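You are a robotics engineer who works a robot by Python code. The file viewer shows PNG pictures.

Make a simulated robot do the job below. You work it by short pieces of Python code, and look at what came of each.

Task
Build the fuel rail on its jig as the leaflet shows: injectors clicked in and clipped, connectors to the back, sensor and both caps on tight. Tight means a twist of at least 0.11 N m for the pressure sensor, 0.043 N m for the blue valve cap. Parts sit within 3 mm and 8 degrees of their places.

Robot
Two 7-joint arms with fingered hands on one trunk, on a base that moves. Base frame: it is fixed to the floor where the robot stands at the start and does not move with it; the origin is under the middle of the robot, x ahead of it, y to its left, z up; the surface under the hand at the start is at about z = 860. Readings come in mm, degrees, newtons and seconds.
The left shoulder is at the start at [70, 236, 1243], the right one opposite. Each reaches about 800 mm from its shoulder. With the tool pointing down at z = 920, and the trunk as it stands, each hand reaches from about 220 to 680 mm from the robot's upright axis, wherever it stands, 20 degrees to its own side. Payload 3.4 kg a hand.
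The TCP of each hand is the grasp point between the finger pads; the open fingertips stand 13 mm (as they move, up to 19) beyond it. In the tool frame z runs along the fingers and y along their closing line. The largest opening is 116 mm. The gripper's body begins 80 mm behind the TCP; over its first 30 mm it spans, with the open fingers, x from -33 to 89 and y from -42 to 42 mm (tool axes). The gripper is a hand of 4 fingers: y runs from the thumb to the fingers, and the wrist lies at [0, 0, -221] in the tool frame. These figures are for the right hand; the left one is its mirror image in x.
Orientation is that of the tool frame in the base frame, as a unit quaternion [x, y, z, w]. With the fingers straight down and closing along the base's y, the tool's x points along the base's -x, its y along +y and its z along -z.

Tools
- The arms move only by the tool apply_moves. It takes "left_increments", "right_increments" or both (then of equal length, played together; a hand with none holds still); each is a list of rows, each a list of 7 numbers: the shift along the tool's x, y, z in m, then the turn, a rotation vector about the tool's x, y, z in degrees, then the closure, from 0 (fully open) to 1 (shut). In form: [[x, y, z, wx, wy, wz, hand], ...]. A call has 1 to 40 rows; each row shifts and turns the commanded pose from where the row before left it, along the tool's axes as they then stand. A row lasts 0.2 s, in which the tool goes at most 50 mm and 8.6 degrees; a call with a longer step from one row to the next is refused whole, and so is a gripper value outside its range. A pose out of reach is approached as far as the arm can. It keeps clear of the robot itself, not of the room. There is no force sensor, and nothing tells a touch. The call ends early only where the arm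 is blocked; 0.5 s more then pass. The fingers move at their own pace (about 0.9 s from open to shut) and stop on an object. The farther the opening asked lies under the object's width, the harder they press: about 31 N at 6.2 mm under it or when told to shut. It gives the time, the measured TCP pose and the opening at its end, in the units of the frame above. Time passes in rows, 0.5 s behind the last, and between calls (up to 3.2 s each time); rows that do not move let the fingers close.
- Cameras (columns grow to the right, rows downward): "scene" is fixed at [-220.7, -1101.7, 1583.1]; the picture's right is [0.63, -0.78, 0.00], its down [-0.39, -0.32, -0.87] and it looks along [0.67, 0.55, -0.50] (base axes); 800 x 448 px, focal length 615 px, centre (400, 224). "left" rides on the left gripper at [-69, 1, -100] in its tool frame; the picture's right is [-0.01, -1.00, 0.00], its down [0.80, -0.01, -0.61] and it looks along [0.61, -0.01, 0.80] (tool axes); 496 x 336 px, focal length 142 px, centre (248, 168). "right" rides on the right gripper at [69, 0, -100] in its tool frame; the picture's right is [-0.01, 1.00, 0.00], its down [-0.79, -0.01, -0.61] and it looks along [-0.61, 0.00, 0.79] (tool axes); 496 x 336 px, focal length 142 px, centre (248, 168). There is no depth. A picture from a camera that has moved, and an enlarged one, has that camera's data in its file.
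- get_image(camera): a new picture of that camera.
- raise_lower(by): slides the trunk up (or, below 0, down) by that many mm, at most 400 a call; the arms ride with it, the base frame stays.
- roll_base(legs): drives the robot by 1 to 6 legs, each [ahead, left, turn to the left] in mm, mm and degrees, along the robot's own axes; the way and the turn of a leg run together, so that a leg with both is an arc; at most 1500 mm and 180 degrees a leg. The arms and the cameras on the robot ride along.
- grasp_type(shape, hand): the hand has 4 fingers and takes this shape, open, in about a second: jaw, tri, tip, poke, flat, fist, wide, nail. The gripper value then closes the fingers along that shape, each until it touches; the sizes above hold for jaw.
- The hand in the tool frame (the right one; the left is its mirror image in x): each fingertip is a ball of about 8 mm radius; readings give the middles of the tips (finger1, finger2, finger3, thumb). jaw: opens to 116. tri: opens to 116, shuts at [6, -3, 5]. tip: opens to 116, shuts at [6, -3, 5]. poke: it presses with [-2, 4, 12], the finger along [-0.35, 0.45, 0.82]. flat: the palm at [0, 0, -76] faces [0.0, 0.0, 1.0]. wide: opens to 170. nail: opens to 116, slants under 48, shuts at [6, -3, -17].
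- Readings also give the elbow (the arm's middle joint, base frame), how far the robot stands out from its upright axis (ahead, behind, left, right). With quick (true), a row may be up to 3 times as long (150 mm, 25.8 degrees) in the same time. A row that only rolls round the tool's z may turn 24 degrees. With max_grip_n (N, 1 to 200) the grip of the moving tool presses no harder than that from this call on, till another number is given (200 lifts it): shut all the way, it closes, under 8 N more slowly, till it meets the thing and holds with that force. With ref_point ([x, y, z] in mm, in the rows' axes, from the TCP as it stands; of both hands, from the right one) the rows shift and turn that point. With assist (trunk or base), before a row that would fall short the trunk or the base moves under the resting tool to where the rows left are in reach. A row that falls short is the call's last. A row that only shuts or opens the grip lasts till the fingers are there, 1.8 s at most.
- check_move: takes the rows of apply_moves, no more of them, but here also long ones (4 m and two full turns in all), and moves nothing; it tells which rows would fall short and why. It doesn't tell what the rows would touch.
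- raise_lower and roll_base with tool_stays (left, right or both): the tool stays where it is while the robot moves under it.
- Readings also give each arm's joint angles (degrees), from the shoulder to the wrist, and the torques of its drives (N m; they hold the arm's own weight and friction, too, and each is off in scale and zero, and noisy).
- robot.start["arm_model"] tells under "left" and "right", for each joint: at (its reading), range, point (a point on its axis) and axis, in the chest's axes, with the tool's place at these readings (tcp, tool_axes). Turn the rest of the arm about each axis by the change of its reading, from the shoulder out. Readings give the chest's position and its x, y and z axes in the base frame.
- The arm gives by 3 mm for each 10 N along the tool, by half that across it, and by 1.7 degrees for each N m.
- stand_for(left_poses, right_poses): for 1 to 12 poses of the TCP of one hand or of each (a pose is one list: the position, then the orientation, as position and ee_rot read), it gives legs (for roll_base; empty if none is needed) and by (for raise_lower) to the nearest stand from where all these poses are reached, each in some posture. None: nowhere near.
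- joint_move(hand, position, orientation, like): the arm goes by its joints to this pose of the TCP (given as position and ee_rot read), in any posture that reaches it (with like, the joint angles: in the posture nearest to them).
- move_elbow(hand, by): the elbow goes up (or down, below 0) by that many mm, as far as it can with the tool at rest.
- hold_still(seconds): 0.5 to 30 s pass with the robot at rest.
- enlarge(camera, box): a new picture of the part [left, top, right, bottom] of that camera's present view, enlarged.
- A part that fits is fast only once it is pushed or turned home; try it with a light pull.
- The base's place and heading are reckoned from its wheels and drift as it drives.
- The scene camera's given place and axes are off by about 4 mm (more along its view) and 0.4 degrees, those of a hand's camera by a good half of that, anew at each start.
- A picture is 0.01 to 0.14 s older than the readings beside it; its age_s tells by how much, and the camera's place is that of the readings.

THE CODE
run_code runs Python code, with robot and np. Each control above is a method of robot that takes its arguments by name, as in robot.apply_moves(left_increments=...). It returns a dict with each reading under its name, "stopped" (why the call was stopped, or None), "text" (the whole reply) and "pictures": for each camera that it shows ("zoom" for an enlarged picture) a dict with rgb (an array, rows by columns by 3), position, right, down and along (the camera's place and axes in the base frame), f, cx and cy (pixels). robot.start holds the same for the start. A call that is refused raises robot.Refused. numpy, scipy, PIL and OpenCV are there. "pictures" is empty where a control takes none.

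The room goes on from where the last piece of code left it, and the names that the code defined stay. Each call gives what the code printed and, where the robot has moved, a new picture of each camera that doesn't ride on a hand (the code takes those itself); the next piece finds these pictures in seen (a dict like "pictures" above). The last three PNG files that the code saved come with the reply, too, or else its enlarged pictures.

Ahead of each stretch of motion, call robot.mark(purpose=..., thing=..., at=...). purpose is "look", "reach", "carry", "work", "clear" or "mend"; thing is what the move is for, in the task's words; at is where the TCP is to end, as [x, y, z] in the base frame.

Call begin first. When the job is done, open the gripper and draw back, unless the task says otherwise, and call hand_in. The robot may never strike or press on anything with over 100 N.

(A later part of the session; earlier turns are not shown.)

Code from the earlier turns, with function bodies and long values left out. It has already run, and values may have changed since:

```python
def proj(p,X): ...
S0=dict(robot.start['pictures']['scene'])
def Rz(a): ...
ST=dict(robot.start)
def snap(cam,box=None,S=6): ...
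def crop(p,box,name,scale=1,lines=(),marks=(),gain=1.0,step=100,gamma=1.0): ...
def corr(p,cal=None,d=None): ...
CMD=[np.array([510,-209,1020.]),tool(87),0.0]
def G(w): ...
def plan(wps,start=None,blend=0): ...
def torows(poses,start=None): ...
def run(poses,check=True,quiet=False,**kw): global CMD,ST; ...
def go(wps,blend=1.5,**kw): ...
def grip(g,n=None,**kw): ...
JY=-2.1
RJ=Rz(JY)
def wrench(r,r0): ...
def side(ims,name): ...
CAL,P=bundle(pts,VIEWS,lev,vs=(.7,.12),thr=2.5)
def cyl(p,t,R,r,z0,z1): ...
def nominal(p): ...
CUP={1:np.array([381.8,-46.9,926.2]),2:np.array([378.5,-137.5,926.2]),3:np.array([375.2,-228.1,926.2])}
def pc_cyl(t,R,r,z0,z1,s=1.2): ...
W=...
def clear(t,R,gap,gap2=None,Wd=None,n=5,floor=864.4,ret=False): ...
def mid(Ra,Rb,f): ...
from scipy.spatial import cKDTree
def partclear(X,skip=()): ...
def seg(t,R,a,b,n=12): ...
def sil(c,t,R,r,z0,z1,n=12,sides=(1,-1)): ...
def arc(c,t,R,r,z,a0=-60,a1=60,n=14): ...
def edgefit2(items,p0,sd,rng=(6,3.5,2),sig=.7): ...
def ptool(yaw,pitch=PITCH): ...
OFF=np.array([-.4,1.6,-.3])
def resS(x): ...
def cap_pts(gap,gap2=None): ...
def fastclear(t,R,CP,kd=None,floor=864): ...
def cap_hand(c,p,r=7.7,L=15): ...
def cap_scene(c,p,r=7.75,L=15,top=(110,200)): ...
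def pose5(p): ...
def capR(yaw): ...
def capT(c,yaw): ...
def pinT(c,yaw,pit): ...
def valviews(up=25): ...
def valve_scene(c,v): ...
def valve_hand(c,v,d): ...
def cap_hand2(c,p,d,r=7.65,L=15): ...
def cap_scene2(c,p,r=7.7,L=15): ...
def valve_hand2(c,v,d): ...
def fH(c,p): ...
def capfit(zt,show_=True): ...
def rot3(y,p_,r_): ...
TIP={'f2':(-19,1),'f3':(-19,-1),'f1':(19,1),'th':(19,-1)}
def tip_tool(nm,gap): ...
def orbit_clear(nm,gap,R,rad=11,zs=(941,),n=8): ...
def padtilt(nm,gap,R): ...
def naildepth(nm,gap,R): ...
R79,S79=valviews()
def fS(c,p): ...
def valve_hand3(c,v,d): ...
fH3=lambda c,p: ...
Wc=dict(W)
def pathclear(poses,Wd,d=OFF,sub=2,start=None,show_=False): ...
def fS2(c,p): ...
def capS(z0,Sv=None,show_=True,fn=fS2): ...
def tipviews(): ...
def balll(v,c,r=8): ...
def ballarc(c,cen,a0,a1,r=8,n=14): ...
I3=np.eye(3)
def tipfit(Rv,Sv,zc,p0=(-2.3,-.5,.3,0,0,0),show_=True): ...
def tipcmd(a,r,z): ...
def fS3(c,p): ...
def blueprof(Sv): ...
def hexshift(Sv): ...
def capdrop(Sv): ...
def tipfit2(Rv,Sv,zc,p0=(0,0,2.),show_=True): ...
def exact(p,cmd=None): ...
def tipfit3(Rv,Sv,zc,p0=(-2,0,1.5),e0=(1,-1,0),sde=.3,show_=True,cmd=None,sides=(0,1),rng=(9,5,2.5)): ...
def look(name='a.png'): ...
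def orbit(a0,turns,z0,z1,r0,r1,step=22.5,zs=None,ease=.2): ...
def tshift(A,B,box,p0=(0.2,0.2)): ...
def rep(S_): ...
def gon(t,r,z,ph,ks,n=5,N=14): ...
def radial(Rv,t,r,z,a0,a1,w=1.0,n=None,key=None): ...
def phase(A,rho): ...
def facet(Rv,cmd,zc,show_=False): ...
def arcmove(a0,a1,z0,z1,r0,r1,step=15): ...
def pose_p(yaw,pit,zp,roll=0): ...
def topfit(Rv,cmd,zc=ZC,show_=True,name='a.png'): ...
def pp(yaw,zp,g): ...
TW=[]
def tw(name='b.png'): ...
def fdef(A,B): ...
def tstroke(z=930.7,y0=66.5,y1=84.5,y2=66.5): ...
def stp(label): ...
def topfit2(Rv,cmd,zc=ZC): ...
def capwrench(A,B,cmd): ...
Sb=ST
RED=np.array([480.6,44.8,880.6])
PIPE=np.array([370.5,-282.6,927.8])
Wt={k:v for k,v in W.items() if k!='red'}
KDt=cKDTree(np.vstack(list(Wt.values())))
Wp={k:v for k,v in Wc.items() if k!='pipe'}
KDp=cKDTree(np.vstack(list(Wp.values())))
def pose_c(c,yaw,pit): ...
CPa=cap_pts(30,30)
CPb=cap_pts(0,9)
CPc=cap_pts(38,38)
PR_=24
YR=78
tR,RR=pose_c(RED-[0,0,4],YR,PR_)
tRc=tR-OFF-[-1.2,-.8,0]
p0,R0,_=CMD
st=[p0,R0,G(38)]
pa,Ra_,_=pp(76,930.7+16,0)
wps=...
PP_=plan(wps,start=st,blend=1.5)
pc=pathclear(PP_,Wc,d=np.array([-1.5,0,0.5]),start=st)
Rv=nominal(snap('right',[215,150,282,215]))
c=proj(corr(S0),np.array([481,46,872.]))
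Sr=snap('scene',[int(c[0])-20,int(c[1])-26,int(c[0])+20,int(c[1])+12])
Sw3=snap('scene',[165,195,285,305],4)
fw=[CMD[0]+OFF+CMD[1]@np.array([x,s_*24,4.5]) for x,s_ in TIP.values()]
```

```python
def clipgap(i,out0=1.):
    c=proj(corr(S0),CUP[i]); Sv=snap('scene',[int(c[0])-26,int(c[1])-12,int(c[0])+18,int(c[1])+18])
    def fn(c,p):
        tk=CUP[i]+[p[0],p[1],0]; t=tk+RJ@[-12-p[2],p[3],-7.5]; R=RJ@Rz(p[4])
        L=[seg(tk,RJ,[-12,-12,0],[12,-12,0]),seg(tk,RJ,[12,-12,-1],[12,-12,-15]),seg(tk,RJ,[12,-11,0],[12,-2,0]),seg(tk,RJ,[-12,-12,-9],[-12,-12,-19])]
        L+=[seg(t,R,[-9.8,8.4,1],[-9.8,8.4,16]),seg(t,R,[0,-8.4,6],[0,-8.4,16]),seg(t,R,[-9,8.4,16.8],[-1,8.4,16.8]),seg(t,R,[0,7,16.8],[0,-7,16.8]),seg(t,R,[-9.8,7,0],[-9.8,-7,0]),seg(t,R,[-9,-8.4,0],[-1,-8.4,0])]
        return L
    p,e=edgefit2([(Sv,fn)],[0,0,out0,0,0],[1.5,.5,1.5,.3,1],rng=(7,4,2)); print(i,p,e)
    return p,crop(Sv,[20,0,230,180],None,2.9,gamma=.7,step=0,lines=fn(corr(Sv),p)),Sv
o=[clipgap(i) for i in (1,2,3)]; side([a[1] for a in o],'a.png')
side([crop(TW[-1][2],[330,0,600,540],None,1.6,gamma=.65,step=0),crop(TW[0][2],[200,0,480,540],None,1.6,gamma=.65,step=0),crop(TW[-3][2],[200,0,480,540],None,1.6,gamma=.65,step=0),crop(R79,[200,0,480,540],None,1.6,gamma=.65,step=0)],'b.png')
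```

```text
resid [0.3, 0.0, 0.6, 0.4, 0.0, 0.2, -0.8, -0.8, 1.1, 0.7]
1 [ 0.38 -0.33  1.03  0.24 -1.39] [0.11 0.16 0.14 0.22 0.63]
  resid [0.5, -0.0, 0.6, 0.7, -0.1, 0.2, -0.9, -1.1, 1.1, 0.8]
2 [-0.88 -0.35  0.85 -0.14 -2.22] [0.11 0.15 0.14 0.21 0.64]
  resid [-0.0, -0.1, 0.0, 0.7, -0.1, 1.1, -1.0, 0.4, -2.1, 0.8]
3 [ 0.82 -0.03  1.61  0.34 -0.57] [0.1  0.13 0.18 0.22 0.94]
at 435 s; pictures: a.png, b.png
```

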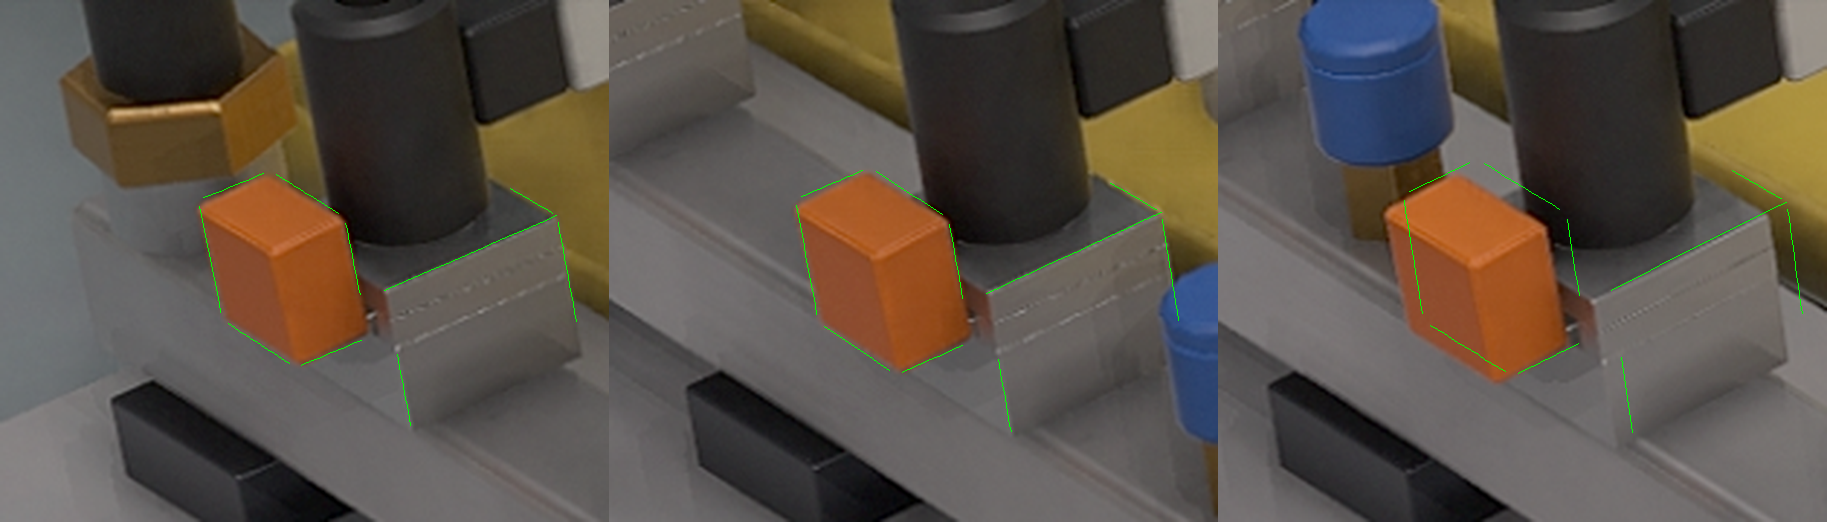

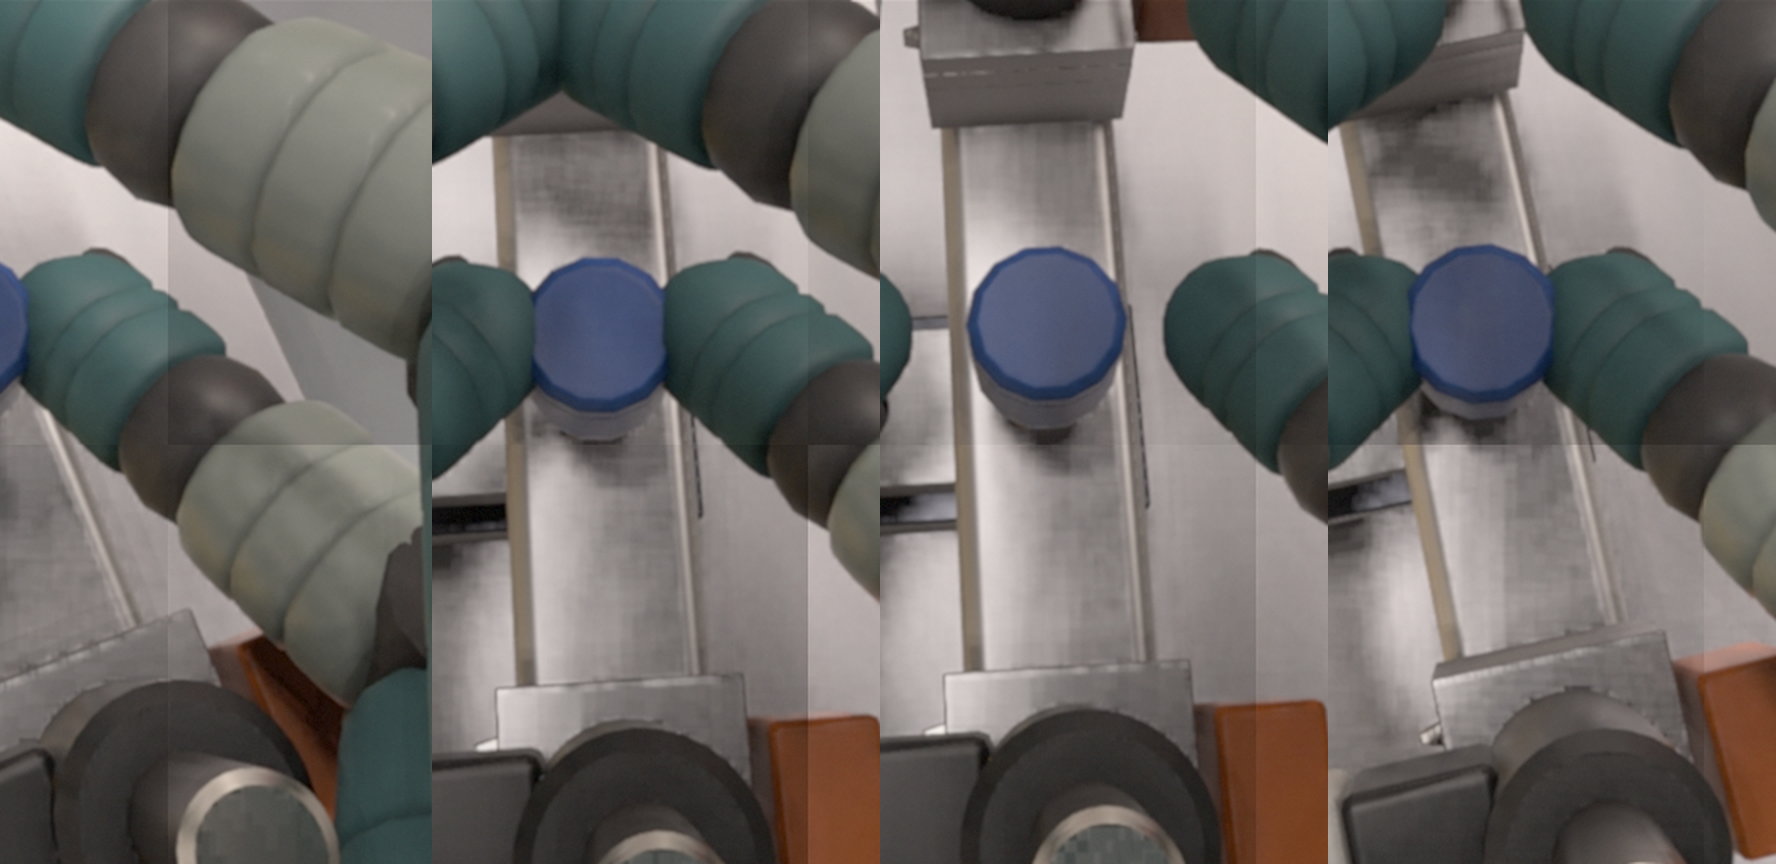

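```python
def clipgap(i,x0,out0=1.):
    c=proj(corr(S0),CUP[i]); Sv=snap('scene',[int(c[0])-26,int(c[1])-12,int(c[0])+18,int(c[1])+18])
    def fn(c,p):
        tk=CUP[i]+[p[0],p[1],0]; t=tk+RJ@[-12-p[2],p[3],-7.5]; R=RJ@Rz(p[4])
        L=[seg(tk,RJ,[-12,-12,0],[12,-12,0]),seg(tk,RJ,[12,-12,-1],[12,-12,-15]),seg(tk,RJ,[12,-11,0],[12,-2,0]),seg(tk,RJ,[-12,-12,-9],[-12,-12,-19])]
        L+=[seg(t,R,[-9.8,8.4,1],[-9.8,8.4,16]),seg(t,R,[0,-8.4,6],[0,-8.4,16]),seg(t,R,[-9,8.4,16.8],[-1,8.4,16.8]),seg(t,R,[0,7,16.8],[0,-7,16.8]),seg(t,R,[-9.8,7,0],[-9.8,-7,0]),seg(t,R,[-9,-8.4,0],[-1,-8.4,0])]
        return L
    p,e=edgefit2([(Sv,fn)],[x0,-.3,out0,0,0],[1.5,.5,1.5,.3,1],rng=(7,4,2)); print(i,p,e)
    return p,crop(Sv,[20,0,230,180],None,4,gamma=.7,step=0,lines=fn(corr(Sv),p)),Sv
o3=clipgap(3,-2.1,1.6)
c=proj(corr(S0),np.array(P['Kpipe'])); Sp=snap('scene',[int(c[0])-20,int(c[1])-18,int(c[0])+20,int(c[1])+22])
def pipe_scene(c,p): return sil(c,p[:3],I3,p[3],-19,-3)+[arc(c,p[:3],I3,p[3],-21.8,-50,50),arc(c,p[:3],I3,2.8,0,0,345,24)]
pp_,e=edgefit2([(Sp,pipe_scene)],[370.1,-283,927.8,5],[1.5,.5,.6,.2],rng=(7,4,2)); print(pp_,e)
side([o3[1],crop(Sp,[70,90,180,200],None,6.5,gamma=.7,step=20,lines=pipe_scene(corr(Sp),pp_))],'a.png')
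# red cap: both views
V=exact(Rv,CMD)
def red_h(c,p): t=p[:3]-p[5:8]; return [arc(c,t,I3,p[3],-.8,110,250),arc(c,t,I3,p[3]+.6,-p[4]+.3,-50,50),arc(c,t,I3,p[3],-.8,-110,-80),arc(c,t,I3,p[3],-.8,80,110)]
def red_s(c,p):
    t=p[:3]; tp=[CMD[0]+OFF+p[5:8]+CMD[1]@np.array([x,s_*24.1,4.5]) for x,s_ in TIP.values()]
    return sil(c,t,I3,p[3],-6,-1.5)+[arc(c,t,I3,p[3]-.8,0,130,230),arc(c,t,I3,p[3]+.6,-p[4],-60,20),ballarc(c,tp[1],90,180),ballarc(c,tp[2],-20,50),ballarc(c,tp[3],70,110)]
pr,e=edgefit2([(V,red_h),(Sr,red_s)],[480.4,45.6,880.6,7.7,16,0,0,.8],[1.5,1.5,1,.3,.5,1.5,1.5,1],rng=(7,4,2)); print(pr,e)
side([crop(V,[120,20,310,200],None,4.6,gamma=.7,step=50,lines=red_h(corr(V),pr)),crop(Sr,[0,0,240,228],None,3.8,gamma=.7,step=20,lines=red_s(corr(Sr),pr))],'b.png')
```

```text
resid [0.2, 0.2, 0.5, 0.4, -0.1, 0.0, -0.7, -1.0, 1.5, 1.0]
3 [-1.93 -0.09  1.56  0.16 -2.14] [0.09 0.12 0.13 0.18 0.68]
  resid [-0.1, -0.1, 0.0, -0.3]
[ 370.26 -282.77  928.5     4.97] [0.41 0.56 0.46 0.06]
  resid [-0.5, 0.2, -0.1, -0.0]
  resid [-0.2, -0.4, 0.0, -0.1, 0.7, -2.2, -0.3]
[480.3   46.69 880.65   7.92  16.64  -0.02  -0.09   0.93] [0.48 0.78 0.49 0.03 0.18 0.48 0.78 0.46]
at 435 s; pictures: a.png, b.png
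```

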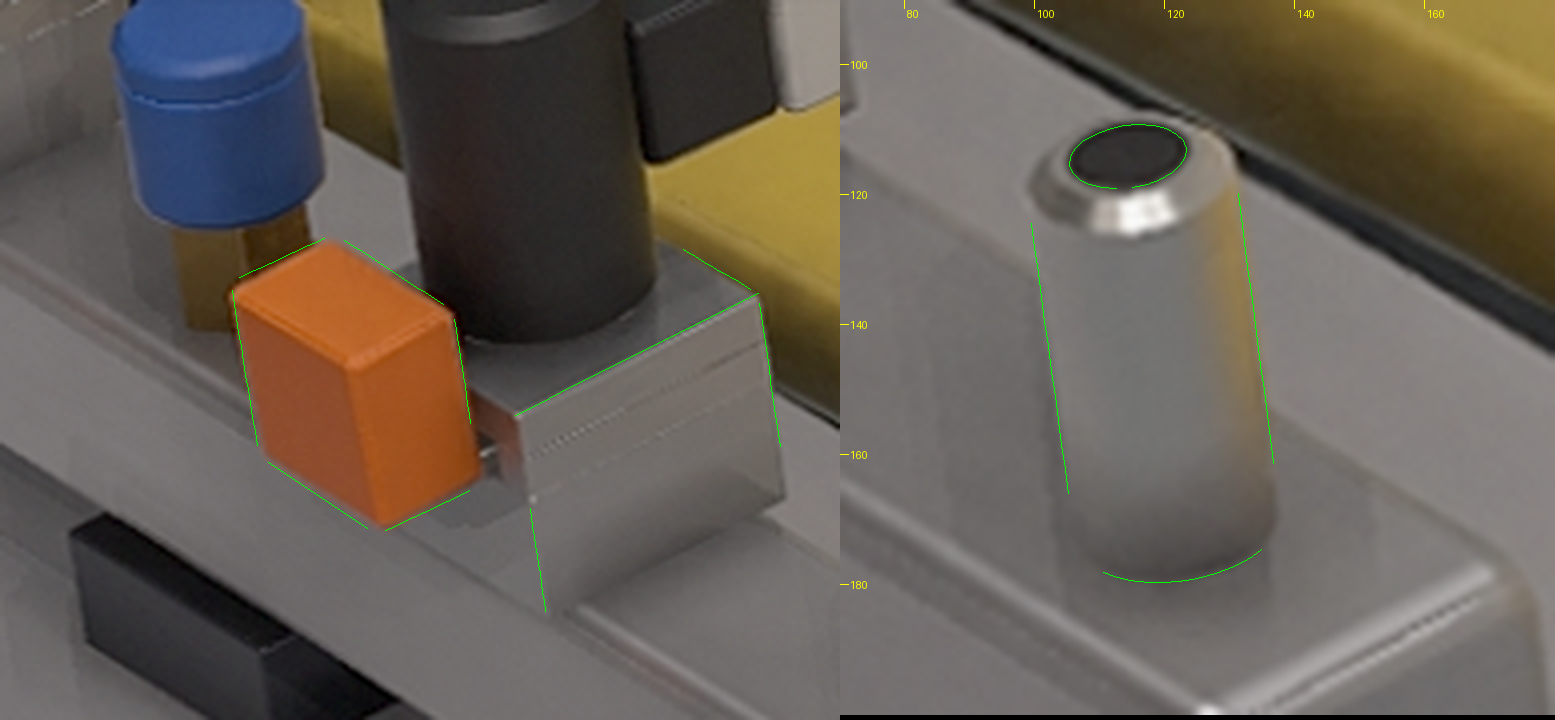

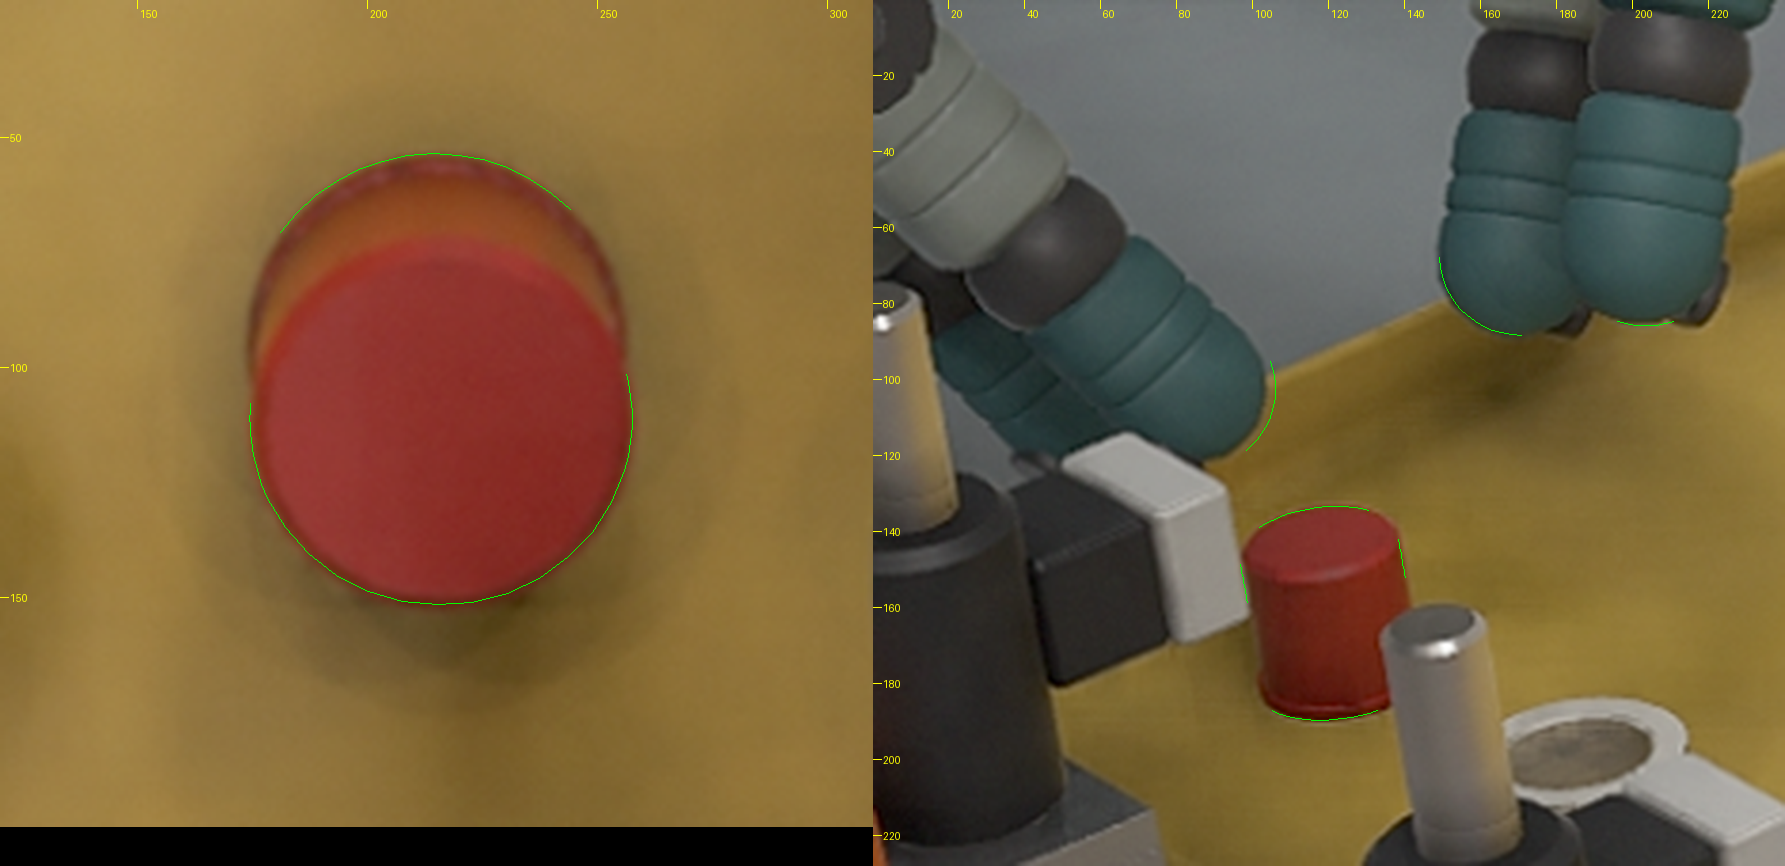

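```python
RED=pr[:3].copy(); dR=pr[5:8].copy(); RRAD=7.9; RL=16.5; PIPE=np.array([370.3,-282.75,928.3])
tR,RR=pose_c(RED-[0,0,4.6],YR,PR_); tRc=tR-OFF-dR
print(clear(tR,RR,26,26,Wt,n=4))
robot.mark(purpose='reach',thing='red cap',at=[float(a) for a in tR])
r=go([(tRc+[0,0,10],RR,G(27),12,4),(tRc,RR,G(26),6,4)],blend=1)
Rv=nominal(snap('right',[215,150,282,215])); Sr=snap('scene',Sr['box'])
V=exact(Rv,CMD)
def red_h(c,p): t=p[:3]-p[5:8]; return [arc(c,t,I3,p[3],-.8,110,250),arc(c,t,I3,p[3]+.6,-p[4]+.3,-40,40),arc(c,t,I3,p[3],-.8,-110,-85),arc(c,t,I3,p[3],-.8,85,110)]
p2,e=edgefit2([(V,red_h)],np.r_[RED,7.92,16.6,dR],[.01,.01,.01,.02,.05,1.5,1.5,.7],rng=(7,4,2)); print(p2)
fw=[CMD[0]+OFF+p2[5:8]+CMD[1]@np.array([-19,s_*21,4.5]) for s_ in (1,-1)]; print(np.mean(fw,0)-RED)
side([crop(V,[0,0,402,300],None,2.4,gamma=.7,step=50,lines=red_h(corr(V),p2),marks=[f_-p2[5:8] for f_ in fw]),crop(Sr,[0,40,240,228],None,3.8,gamma=.7,step=20,lines=sum([balll(Sr,f_) for f_ in fw],[]))],'a.png')
```

```text
[(3.2, 'f2tip', 'floor'), (3.2, 'f3tip', 'floor'), (9.9, 'thtip', 'rings'), (10.2, 'f2tip', 'rim')]
stopped None; time 436.5; right_position [476.3, 30.6, 888.4]; right_grip_width 25.3; right_joint angles [87.4, 9.9, -114.7, 78.0, -91.3, 88.5, 81.2]; right_joint torques [12.21, -0.67, 3.1, -0.38, -0.21, 0.23, -0.06]; right_fingertips [[18.9, 20.8, 4.8], [-19.2, 20.9, 5.2], [-19.2, -20.2, 5.4], [18.7, -21.0, 5.6]]; yaw/tilt [ 78.81   4.9  -23.42]
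  resid [-0.3, -0.1, 0.2, 0.3]
[480.3   46.69 880.65   7.92  16.61   0.    -0.45   0.82]
[ 0.01 -0.44 -4.89]
at 437 s; pictures: scene, a.png
```

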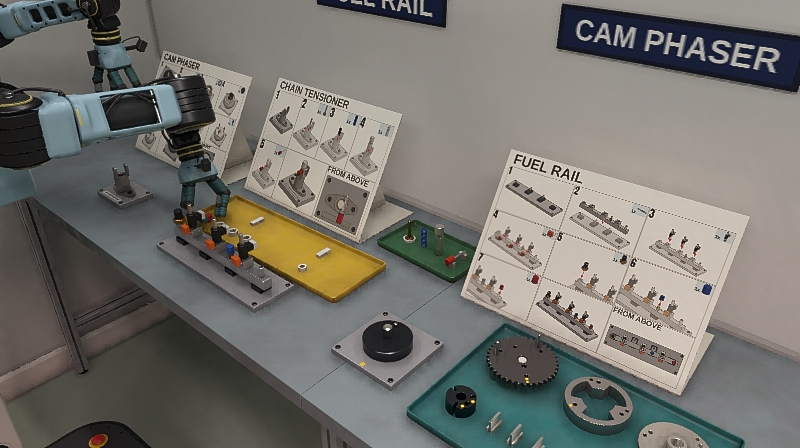

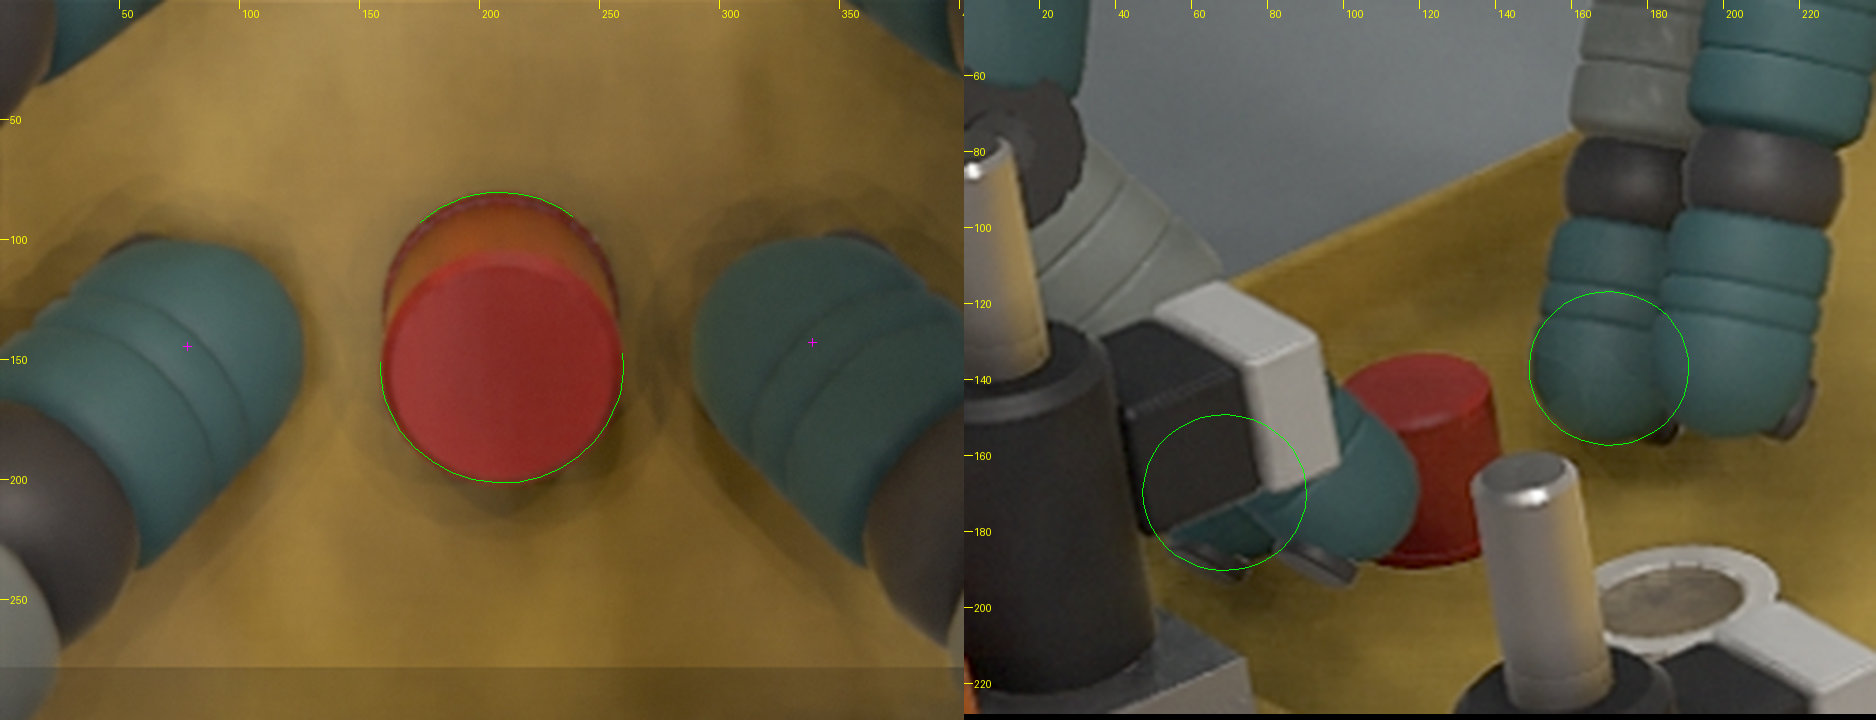

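```python
r=grip(G(6),5)
robot.mark(purpose='carry',thing='red cap to the inlet pipe',at=[float(a) for a in pose_c(PIPE-[0,0,3],YR,PR_)[0]])
r=go([(CMD[0]+[0,0,28],RR,G(6),8,4)],blend=1)
Rv=nominal(snap('right',[215,150,282,215])); Sr2=snap('scene',Sr['box'])
V=exact(Rv,CMD); dR=p2[5:8].copy()
def red_h(c,p,d=None):
    t,R=pose5(p[:5]); t=t-(dR if d is None else d); return [arc(c,t,R,7.92,-.8,125,235),arc(c,t,R,8.52,-16.3,-35,35),arc(c,t,R,7.1,0,-50,50)]
def red_s(c,p):
    t,R=pose5(p[:5]); return sil(c,t,R,7.92,-15,-9)[:1]+[arc(c,t,R,8.52,-16.6,-50,50)]
p3,e=edgefit2([(V,red_h),(Sr2,red_s)],np.r_[RED+[0,0,28],0,0],[1,1,1,3,3],rng=(6,4,2)); print(p3,e)
side([crop(V,[60,30,360,270],None,3.2,gamma=.7,step=50,lines=red_h(corr(V),p3)),crop(Sr2,[40,0,200,160],None,5,gamma=.7,step=20,lines=red_s(corr(Sr2),p3))],'a.png')
```

```text
stopped None; time 437.8; right_position [476.3, 30.7, 888.4]; right_grip_width 9.4; right_joint angles [87.4, 9.9, -114.7, 78.0, -91.3, 88.5, 81.3]; right_joint torques [12.66, -0.26, 3.25, -0.19, -0.11, 0.32, -0.07]; right_fingertips [[19.0, 6.0, 1.7], [-19.2, 14.3, 5.2], [-19.6, -13.7, 5.0], [18.7, -8.3, 2.8]]; yaw/tilt [ 78.81   4.9  -23.42]
stopped None; time 439.2; right_position [477.8, 31.1, 915.1]; right_grip_width 9.5; right_joint angles [90.3, 11.3, -113.0, 80.6, -89.7, 90.9, 81.4]; right_joint torques [13.14, -0.51, 3.58, -0.61, -0.03, 0.38, -0.13]; right_fingertips [[19.0, 6.0, 1.7], [-19.2, 14.3, 5.2], [-19.6, -13.7, 5.0], [18.7, -8.3, 2.8]]; yaw/tilt [ 78.88   4.8  -23.34]
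  resid [-0.4, -0.1, -0.7]
  resid [-1.0, -0.4]
[480.23  46.64 908.11   0.1    0.16] [0.1  0.09 0.19 0.33 0.7 ]
at 439 s; pictures: scene, a.png
```

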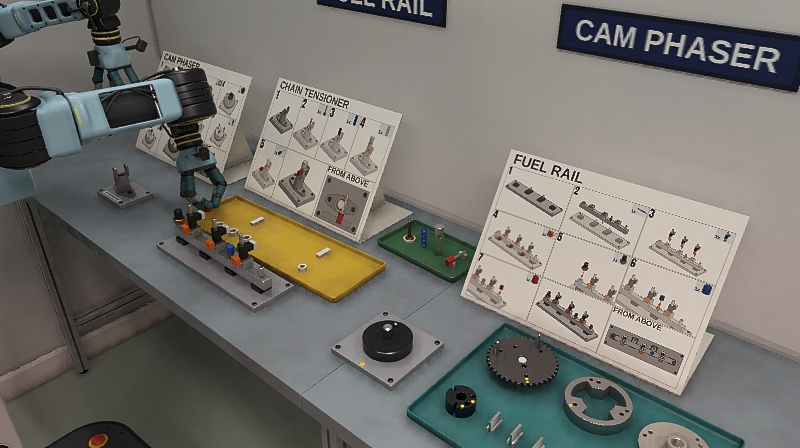

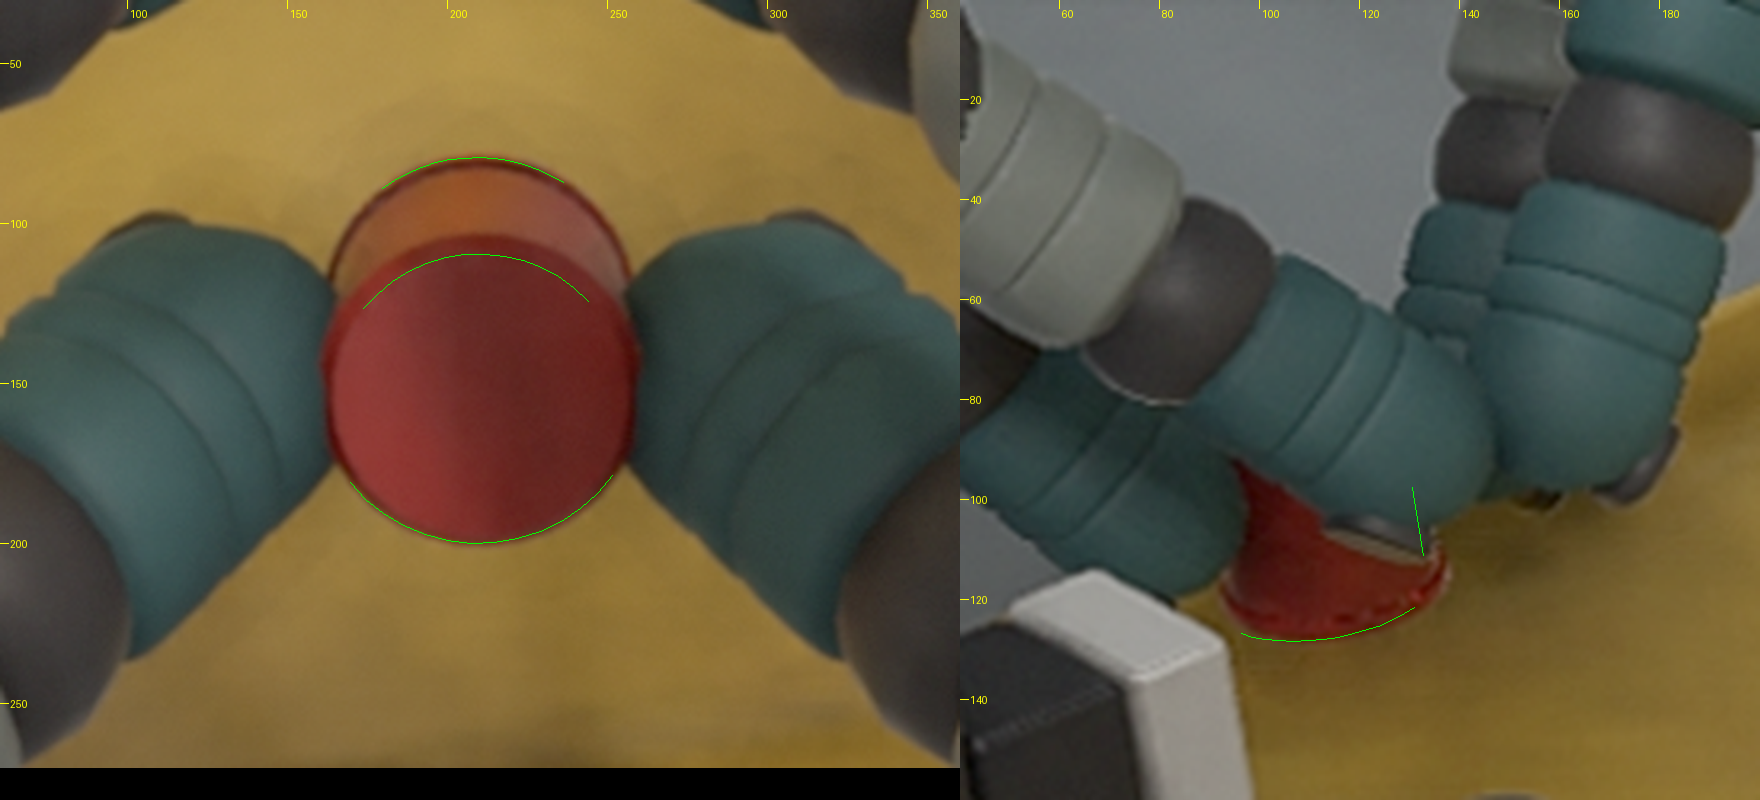

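```python
HC=p3[:3]-(CMD[0]+OFF+dR); print(HC)
dP=np.array([-1.8,-1.,.8])
def redcmd(top): return np.array(top,float)-HC-OFF-dP
wps=[(redcmd([474,10,962]),RR,G(6),28,5),(redcmd([452,-215,985]),RR,G(6),42,5),(redcmd([415,-282,985]),RR,G(6),34,5),(redcmd([PIPE[0],PIPE[1],971]),RR,G(6),18,5)]
PP_=plan(wps,blend=2)
pc=pathclear(PP_,Wt,d=OFF+dP); print(len(PP_),sorted(pc)[:3])
print(min(partclear(pc_cyl(p+OFF+dP+HC,I3,8.5,-16.6,0),skip=('red',)) for p,_,_ in PP_))
c=robot.check_move(right_increments=torows(PP_))['text']; print(c)
if min(a[0] for a in pc)>12 and 'every row is in reach' in c:
    r=run(PP_)
    Rv=nominal(snap('right',[205,130,292,215])); c=proj(corr(S0),PIPE); Sp=snap('scene',[int(c[0])-22,int(c[1])-30,int(c[0])+22,int(c[1])+16])
    V=exact(Rv,CMD); top=CMD[0]+OFF+dP+HC
    side([crop(V,[60,0,460,400],None,2.3,gamma=.7,step=50,lines=cyl(V,PIPE-dP,I3,5,-22,0)),crop(Sp,[0,0,264,276],None,3.4,gamma=.7,step=20,lines=cyl(Sp,PIPE,I3,5,-22,0)+cyl(Sp,top,I3,7.9,-16.6,0))],'a.png')
```

```text
[ 3.15 15.57 -7.49]
15 [(26.0, 10, 'f2mid', 'inj3'), (26.5, 10, 'f2mid', 'inj3'), (26.5, 11, 'f2mid', 'inj3')]
(25.2, 'pipe')
every row is in reach
right fingertips at the last pose, as now bent (base frame): [[359.0, -315.0, 984.0], [358.0, -281.0, 966.0], [386.0, -287.0, 966.0], [374.0, -319.0, 983.0]]
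stopped None; time 442.9; right_position [367.7, -299.2, 978.0]; right_grip_width 9.4; right_joint angles [107.7, 85.9, -121.0, 125.0, -111.6, 97.1, 52.3]; right_joint torques [5.92, -2.61, 3.7, 0.63, -0.22, 0.26, -0.09]; right_fingertips [[19.0, 6.0, 1.7], [-19.2, 14.3, 5.2], [-18.5, -13.2, 5.9], [18.7, -8.3, 2.8]]; yaw/tilt [ 78.88   4.8  -23.34]
at 443 s; pictures: scene, a.png
```

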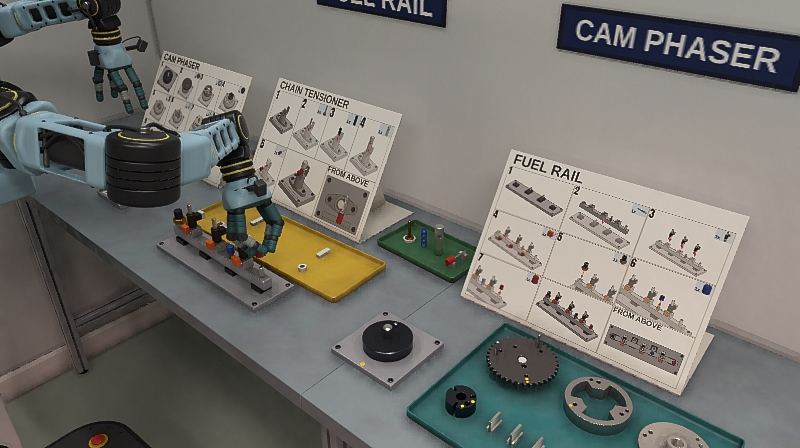

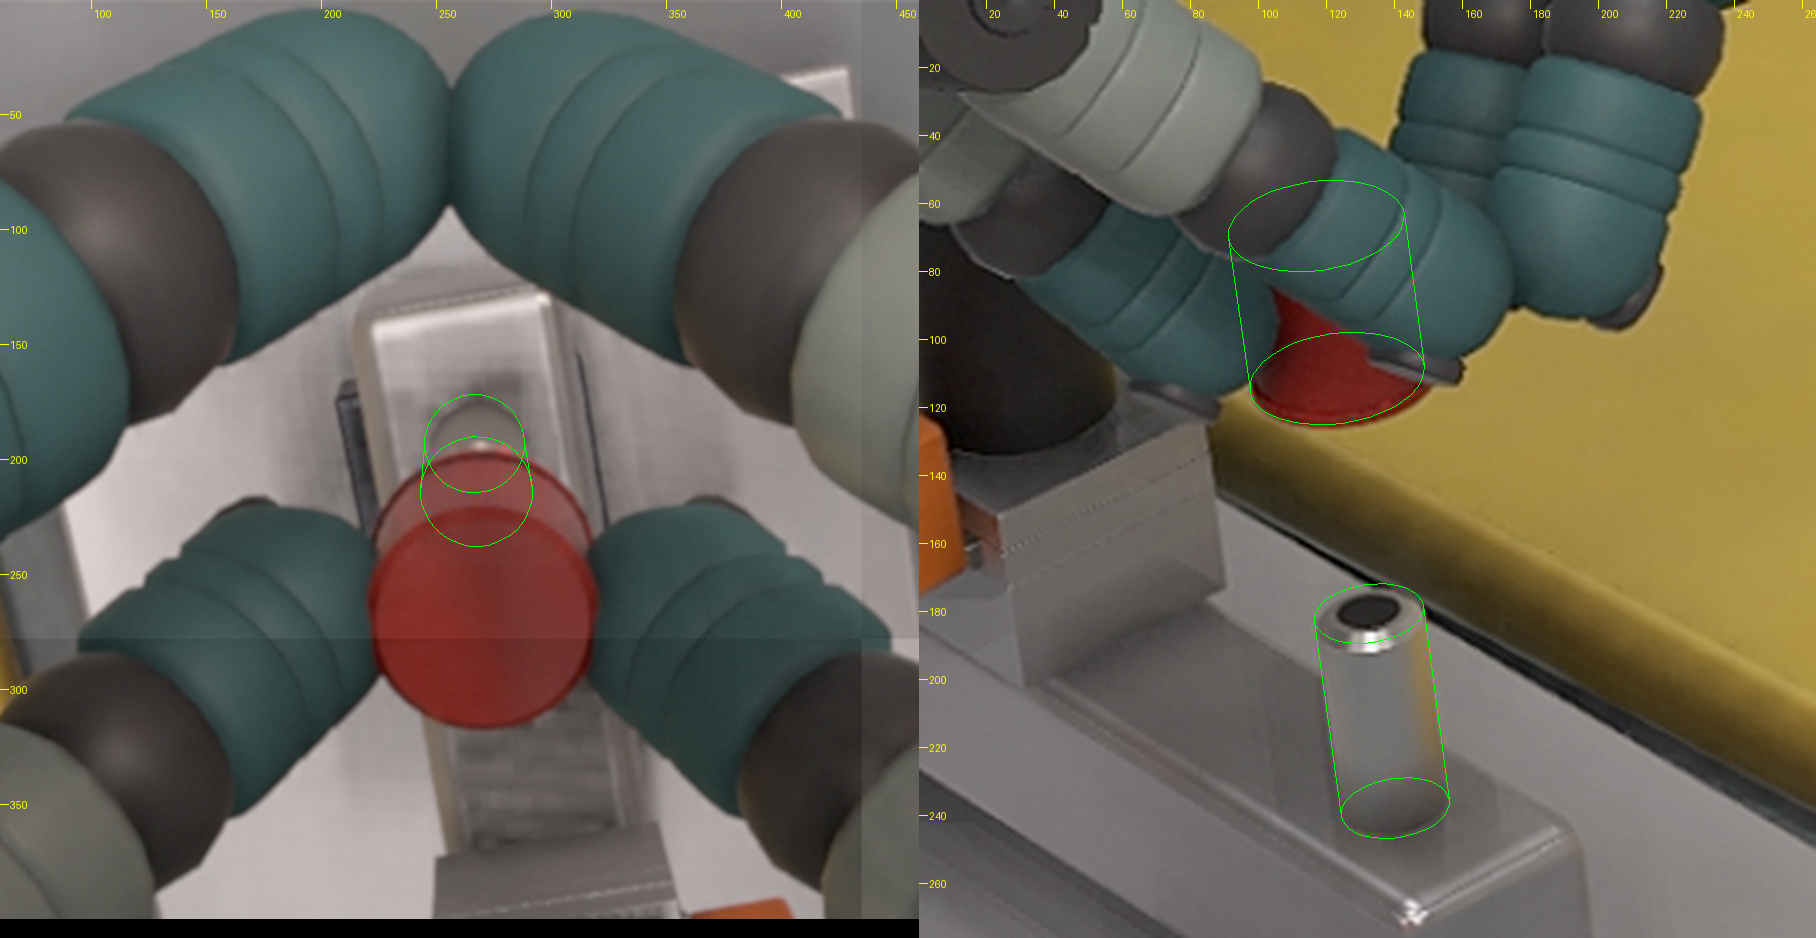

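```python
RJ2=Rz(JY-.55)
def hh(c,p):
    t,R=pose5(p[:5]); d=p[5:8]; t=t-d; k=np.r_[p[8:10],PIPE[2]]-d
    return [arc(c,t,R,7.92,-.8,125,235),arc(c,t,R,8.52,-16.3,-50,50),arc(c,k,I3,4.97,-22.3,-70,70,14)]
def ss(c,p):
    t,R=pose5(p[:5]); k=np.r_[p[8:10],PIPE[2]]
    return [arc(c,t,R,8.52,-16.6,-75,60)]+sil(c,k,I3,4.97,-19,-3)+[arc(c,k,I3,2.8,0.1,0,345,24)]
p4,e=edgefit2([(V,hh),(Sp,ss)],np.r_[top,0,0,dP,PIPE[:2]],[1,1,.6,1.5,1.5,1,1,.5,.5,.5],rng=(5,3,2)); print(p4,e)
t,R=pose5(p4[:5]); print('mouth - pipe',t-R[:,2]*16.6-np.r_[p4[8:10],PIPE[2]],'in hand',t-(CMD[0]+OFF+p4[5:8])-HC)
side([crop(V,[190,110,350,340],None,4,gamma=.7,step=50,lines=hh(corr(V),p4)),crop(Sp,[70,70,200,260],None,4.8,gamma=.7,step=20,lines=ss(corr(Sp),p4))],'a.png')
T_free4=list(ST['right_joint torques'])
```

```text
resid [0.0, -0.0, -0.0]
  resid [0.1, -0.1, -0.1, -0.3]
[ 370.51 -283.75  971.38   -0.24    0.33   -1.4    -1.54    0.81  370.35 -282.65] [0.18 0.26 0.2  0.57 0.6  0.14 0.19 0.47 0.11 0.15]
mouth - pipe [ 0.06 -1.17 26.48] in hand [-0.19 -0.46  0.37]
at 443 s; pictures: a.png
```

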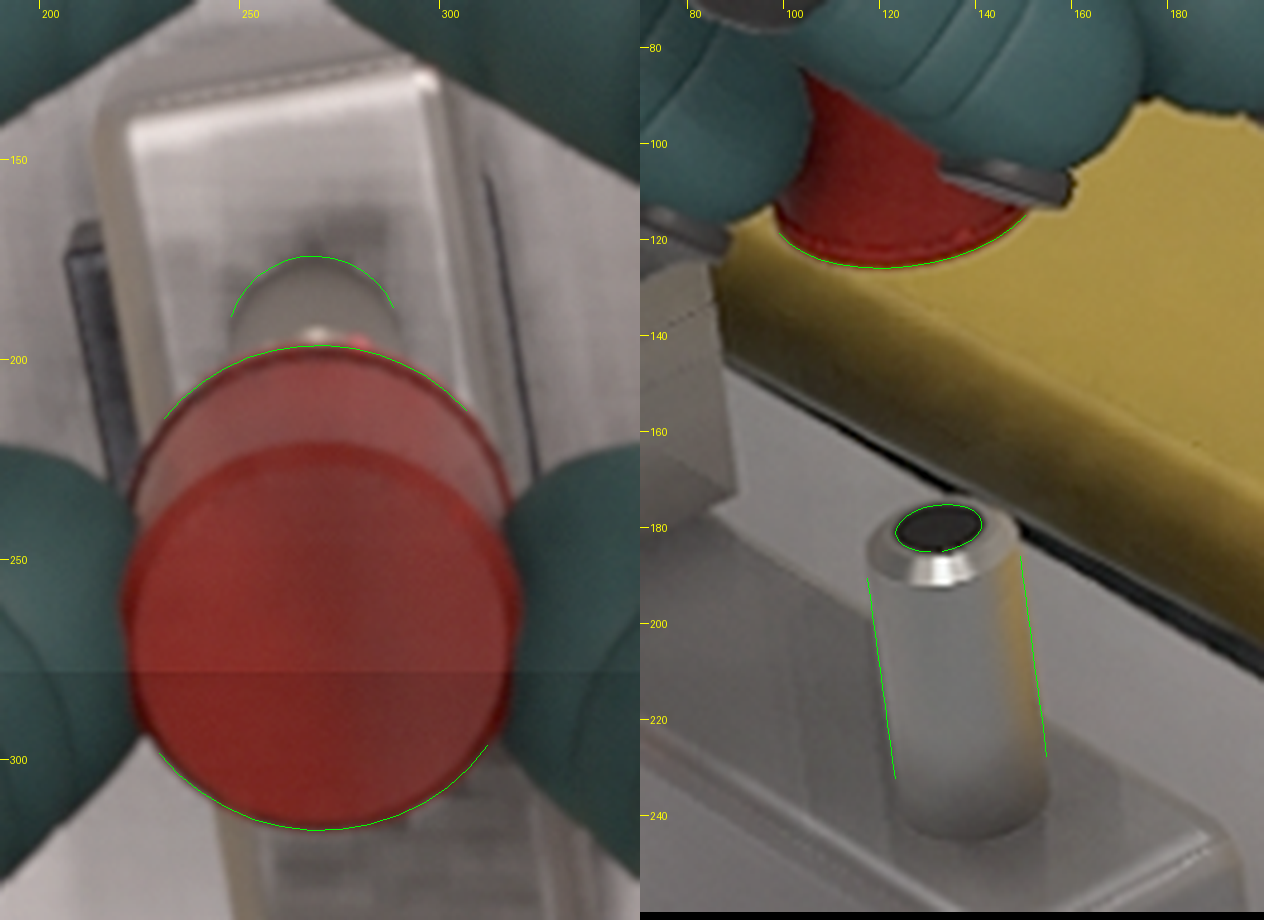

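```python
PIPE[:2]=p4[8:10]
mv=np.array([-.05,1.15,-24.5])
r=go([(CMD[0]+mv*[1,1,.6],RR,G(6),9,4),(CMD[0]+mv,RR,G(6),6,4)],blend=1)
T_free4=list(ST['right_joint torques'])
def railedges(c,k):
    return [seg(k,RJ2,[a,b0,-22.3],[a,b1,-22.3]) for a,b0,b1 in ()]
def redlook(p0,name='a.png',sd=(1,1,1.5,1.5,1.5,1,1,.8,.3,.3)):
    Rv=nominal(snap('right',[205,130,292,215])); Sp_=snap('scene',Sp['box']); V=exact(Rv,CMD)
    def hh(c,p):
        t,R=pose5(p[:5]); d=p[5:8]; t=t-d
        return [arc(c,t,R,7.92,-.8,125,235),arc(c,t,R,8.52,-16.3,-50,50)]
    def ss(c,p):
        t,R=pose5(p[:5]); k=np.r_[p[8:10],PIPE[2]]
        return [arc(c,t,R,8.52,-16.6,-75,60)]+sil(c,k,I3,4.97,-20,-17)
    p,e=edgefit2([(V,hh),(Sp_,ss)],p0,sd,rng=(6,3,2)); t,R=pose5(p[:5])
    print(p,'mouth - pipe',t-R[:,2]*16.6-np.r_[p[8:10],PIPE[2]],'in hand',t-(CMD[0]+OFF+p[5:8])-HC,'wrench',wrench(ST,T_free4))
    side([crop(V,[150,70,400,380],None,3,gamma=.7,step=50,lines=hh(corr(V),p)),crop(Sp_,[60,100,220,276],None,5.3,gamma=.7,step=20,lines=ss(corr(Sp_),p))],name)
    return p,V,Sp_
p5,V5,Sp5=redlook(p4+np.r_[mv,np.zeros(7)])
```

```text
stopped None; time 444.2; right_position [368.7, -298.3, 953.2]; right_grip_width 9.4; right_joint angles [104.4, 84.1, -122.6, 123.4, -113.5, 93.2, 54.1]; right_joint torques [5.94, -2.33, 3.31, 0.75, -0.37, 0.15, -0.06]; right_fingertips [[19.0, 6.0, 1.7], [-19.2, 14.3, 5.2], [-18.5, -13.2, 5.9], [18.7, -8.3, 2.8]]; yaw/tilt [ 78.9    4.88 -23.41]
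  resid [-0.0, -0.0]
  resid [0.3, 0.1, -0.1]
[ 371.13 -283.19  946.95   -0.14    0.15   -0.66   -2.02    0.67  370.33 -282.62] mouth - pipe [ 0.76 -0.6   2.05] in hand [-0.25 -0.57  0.59] wrench [0. 0. 0. 0. 0. 0.]
at 444 s; pictures: scene, a.png
```

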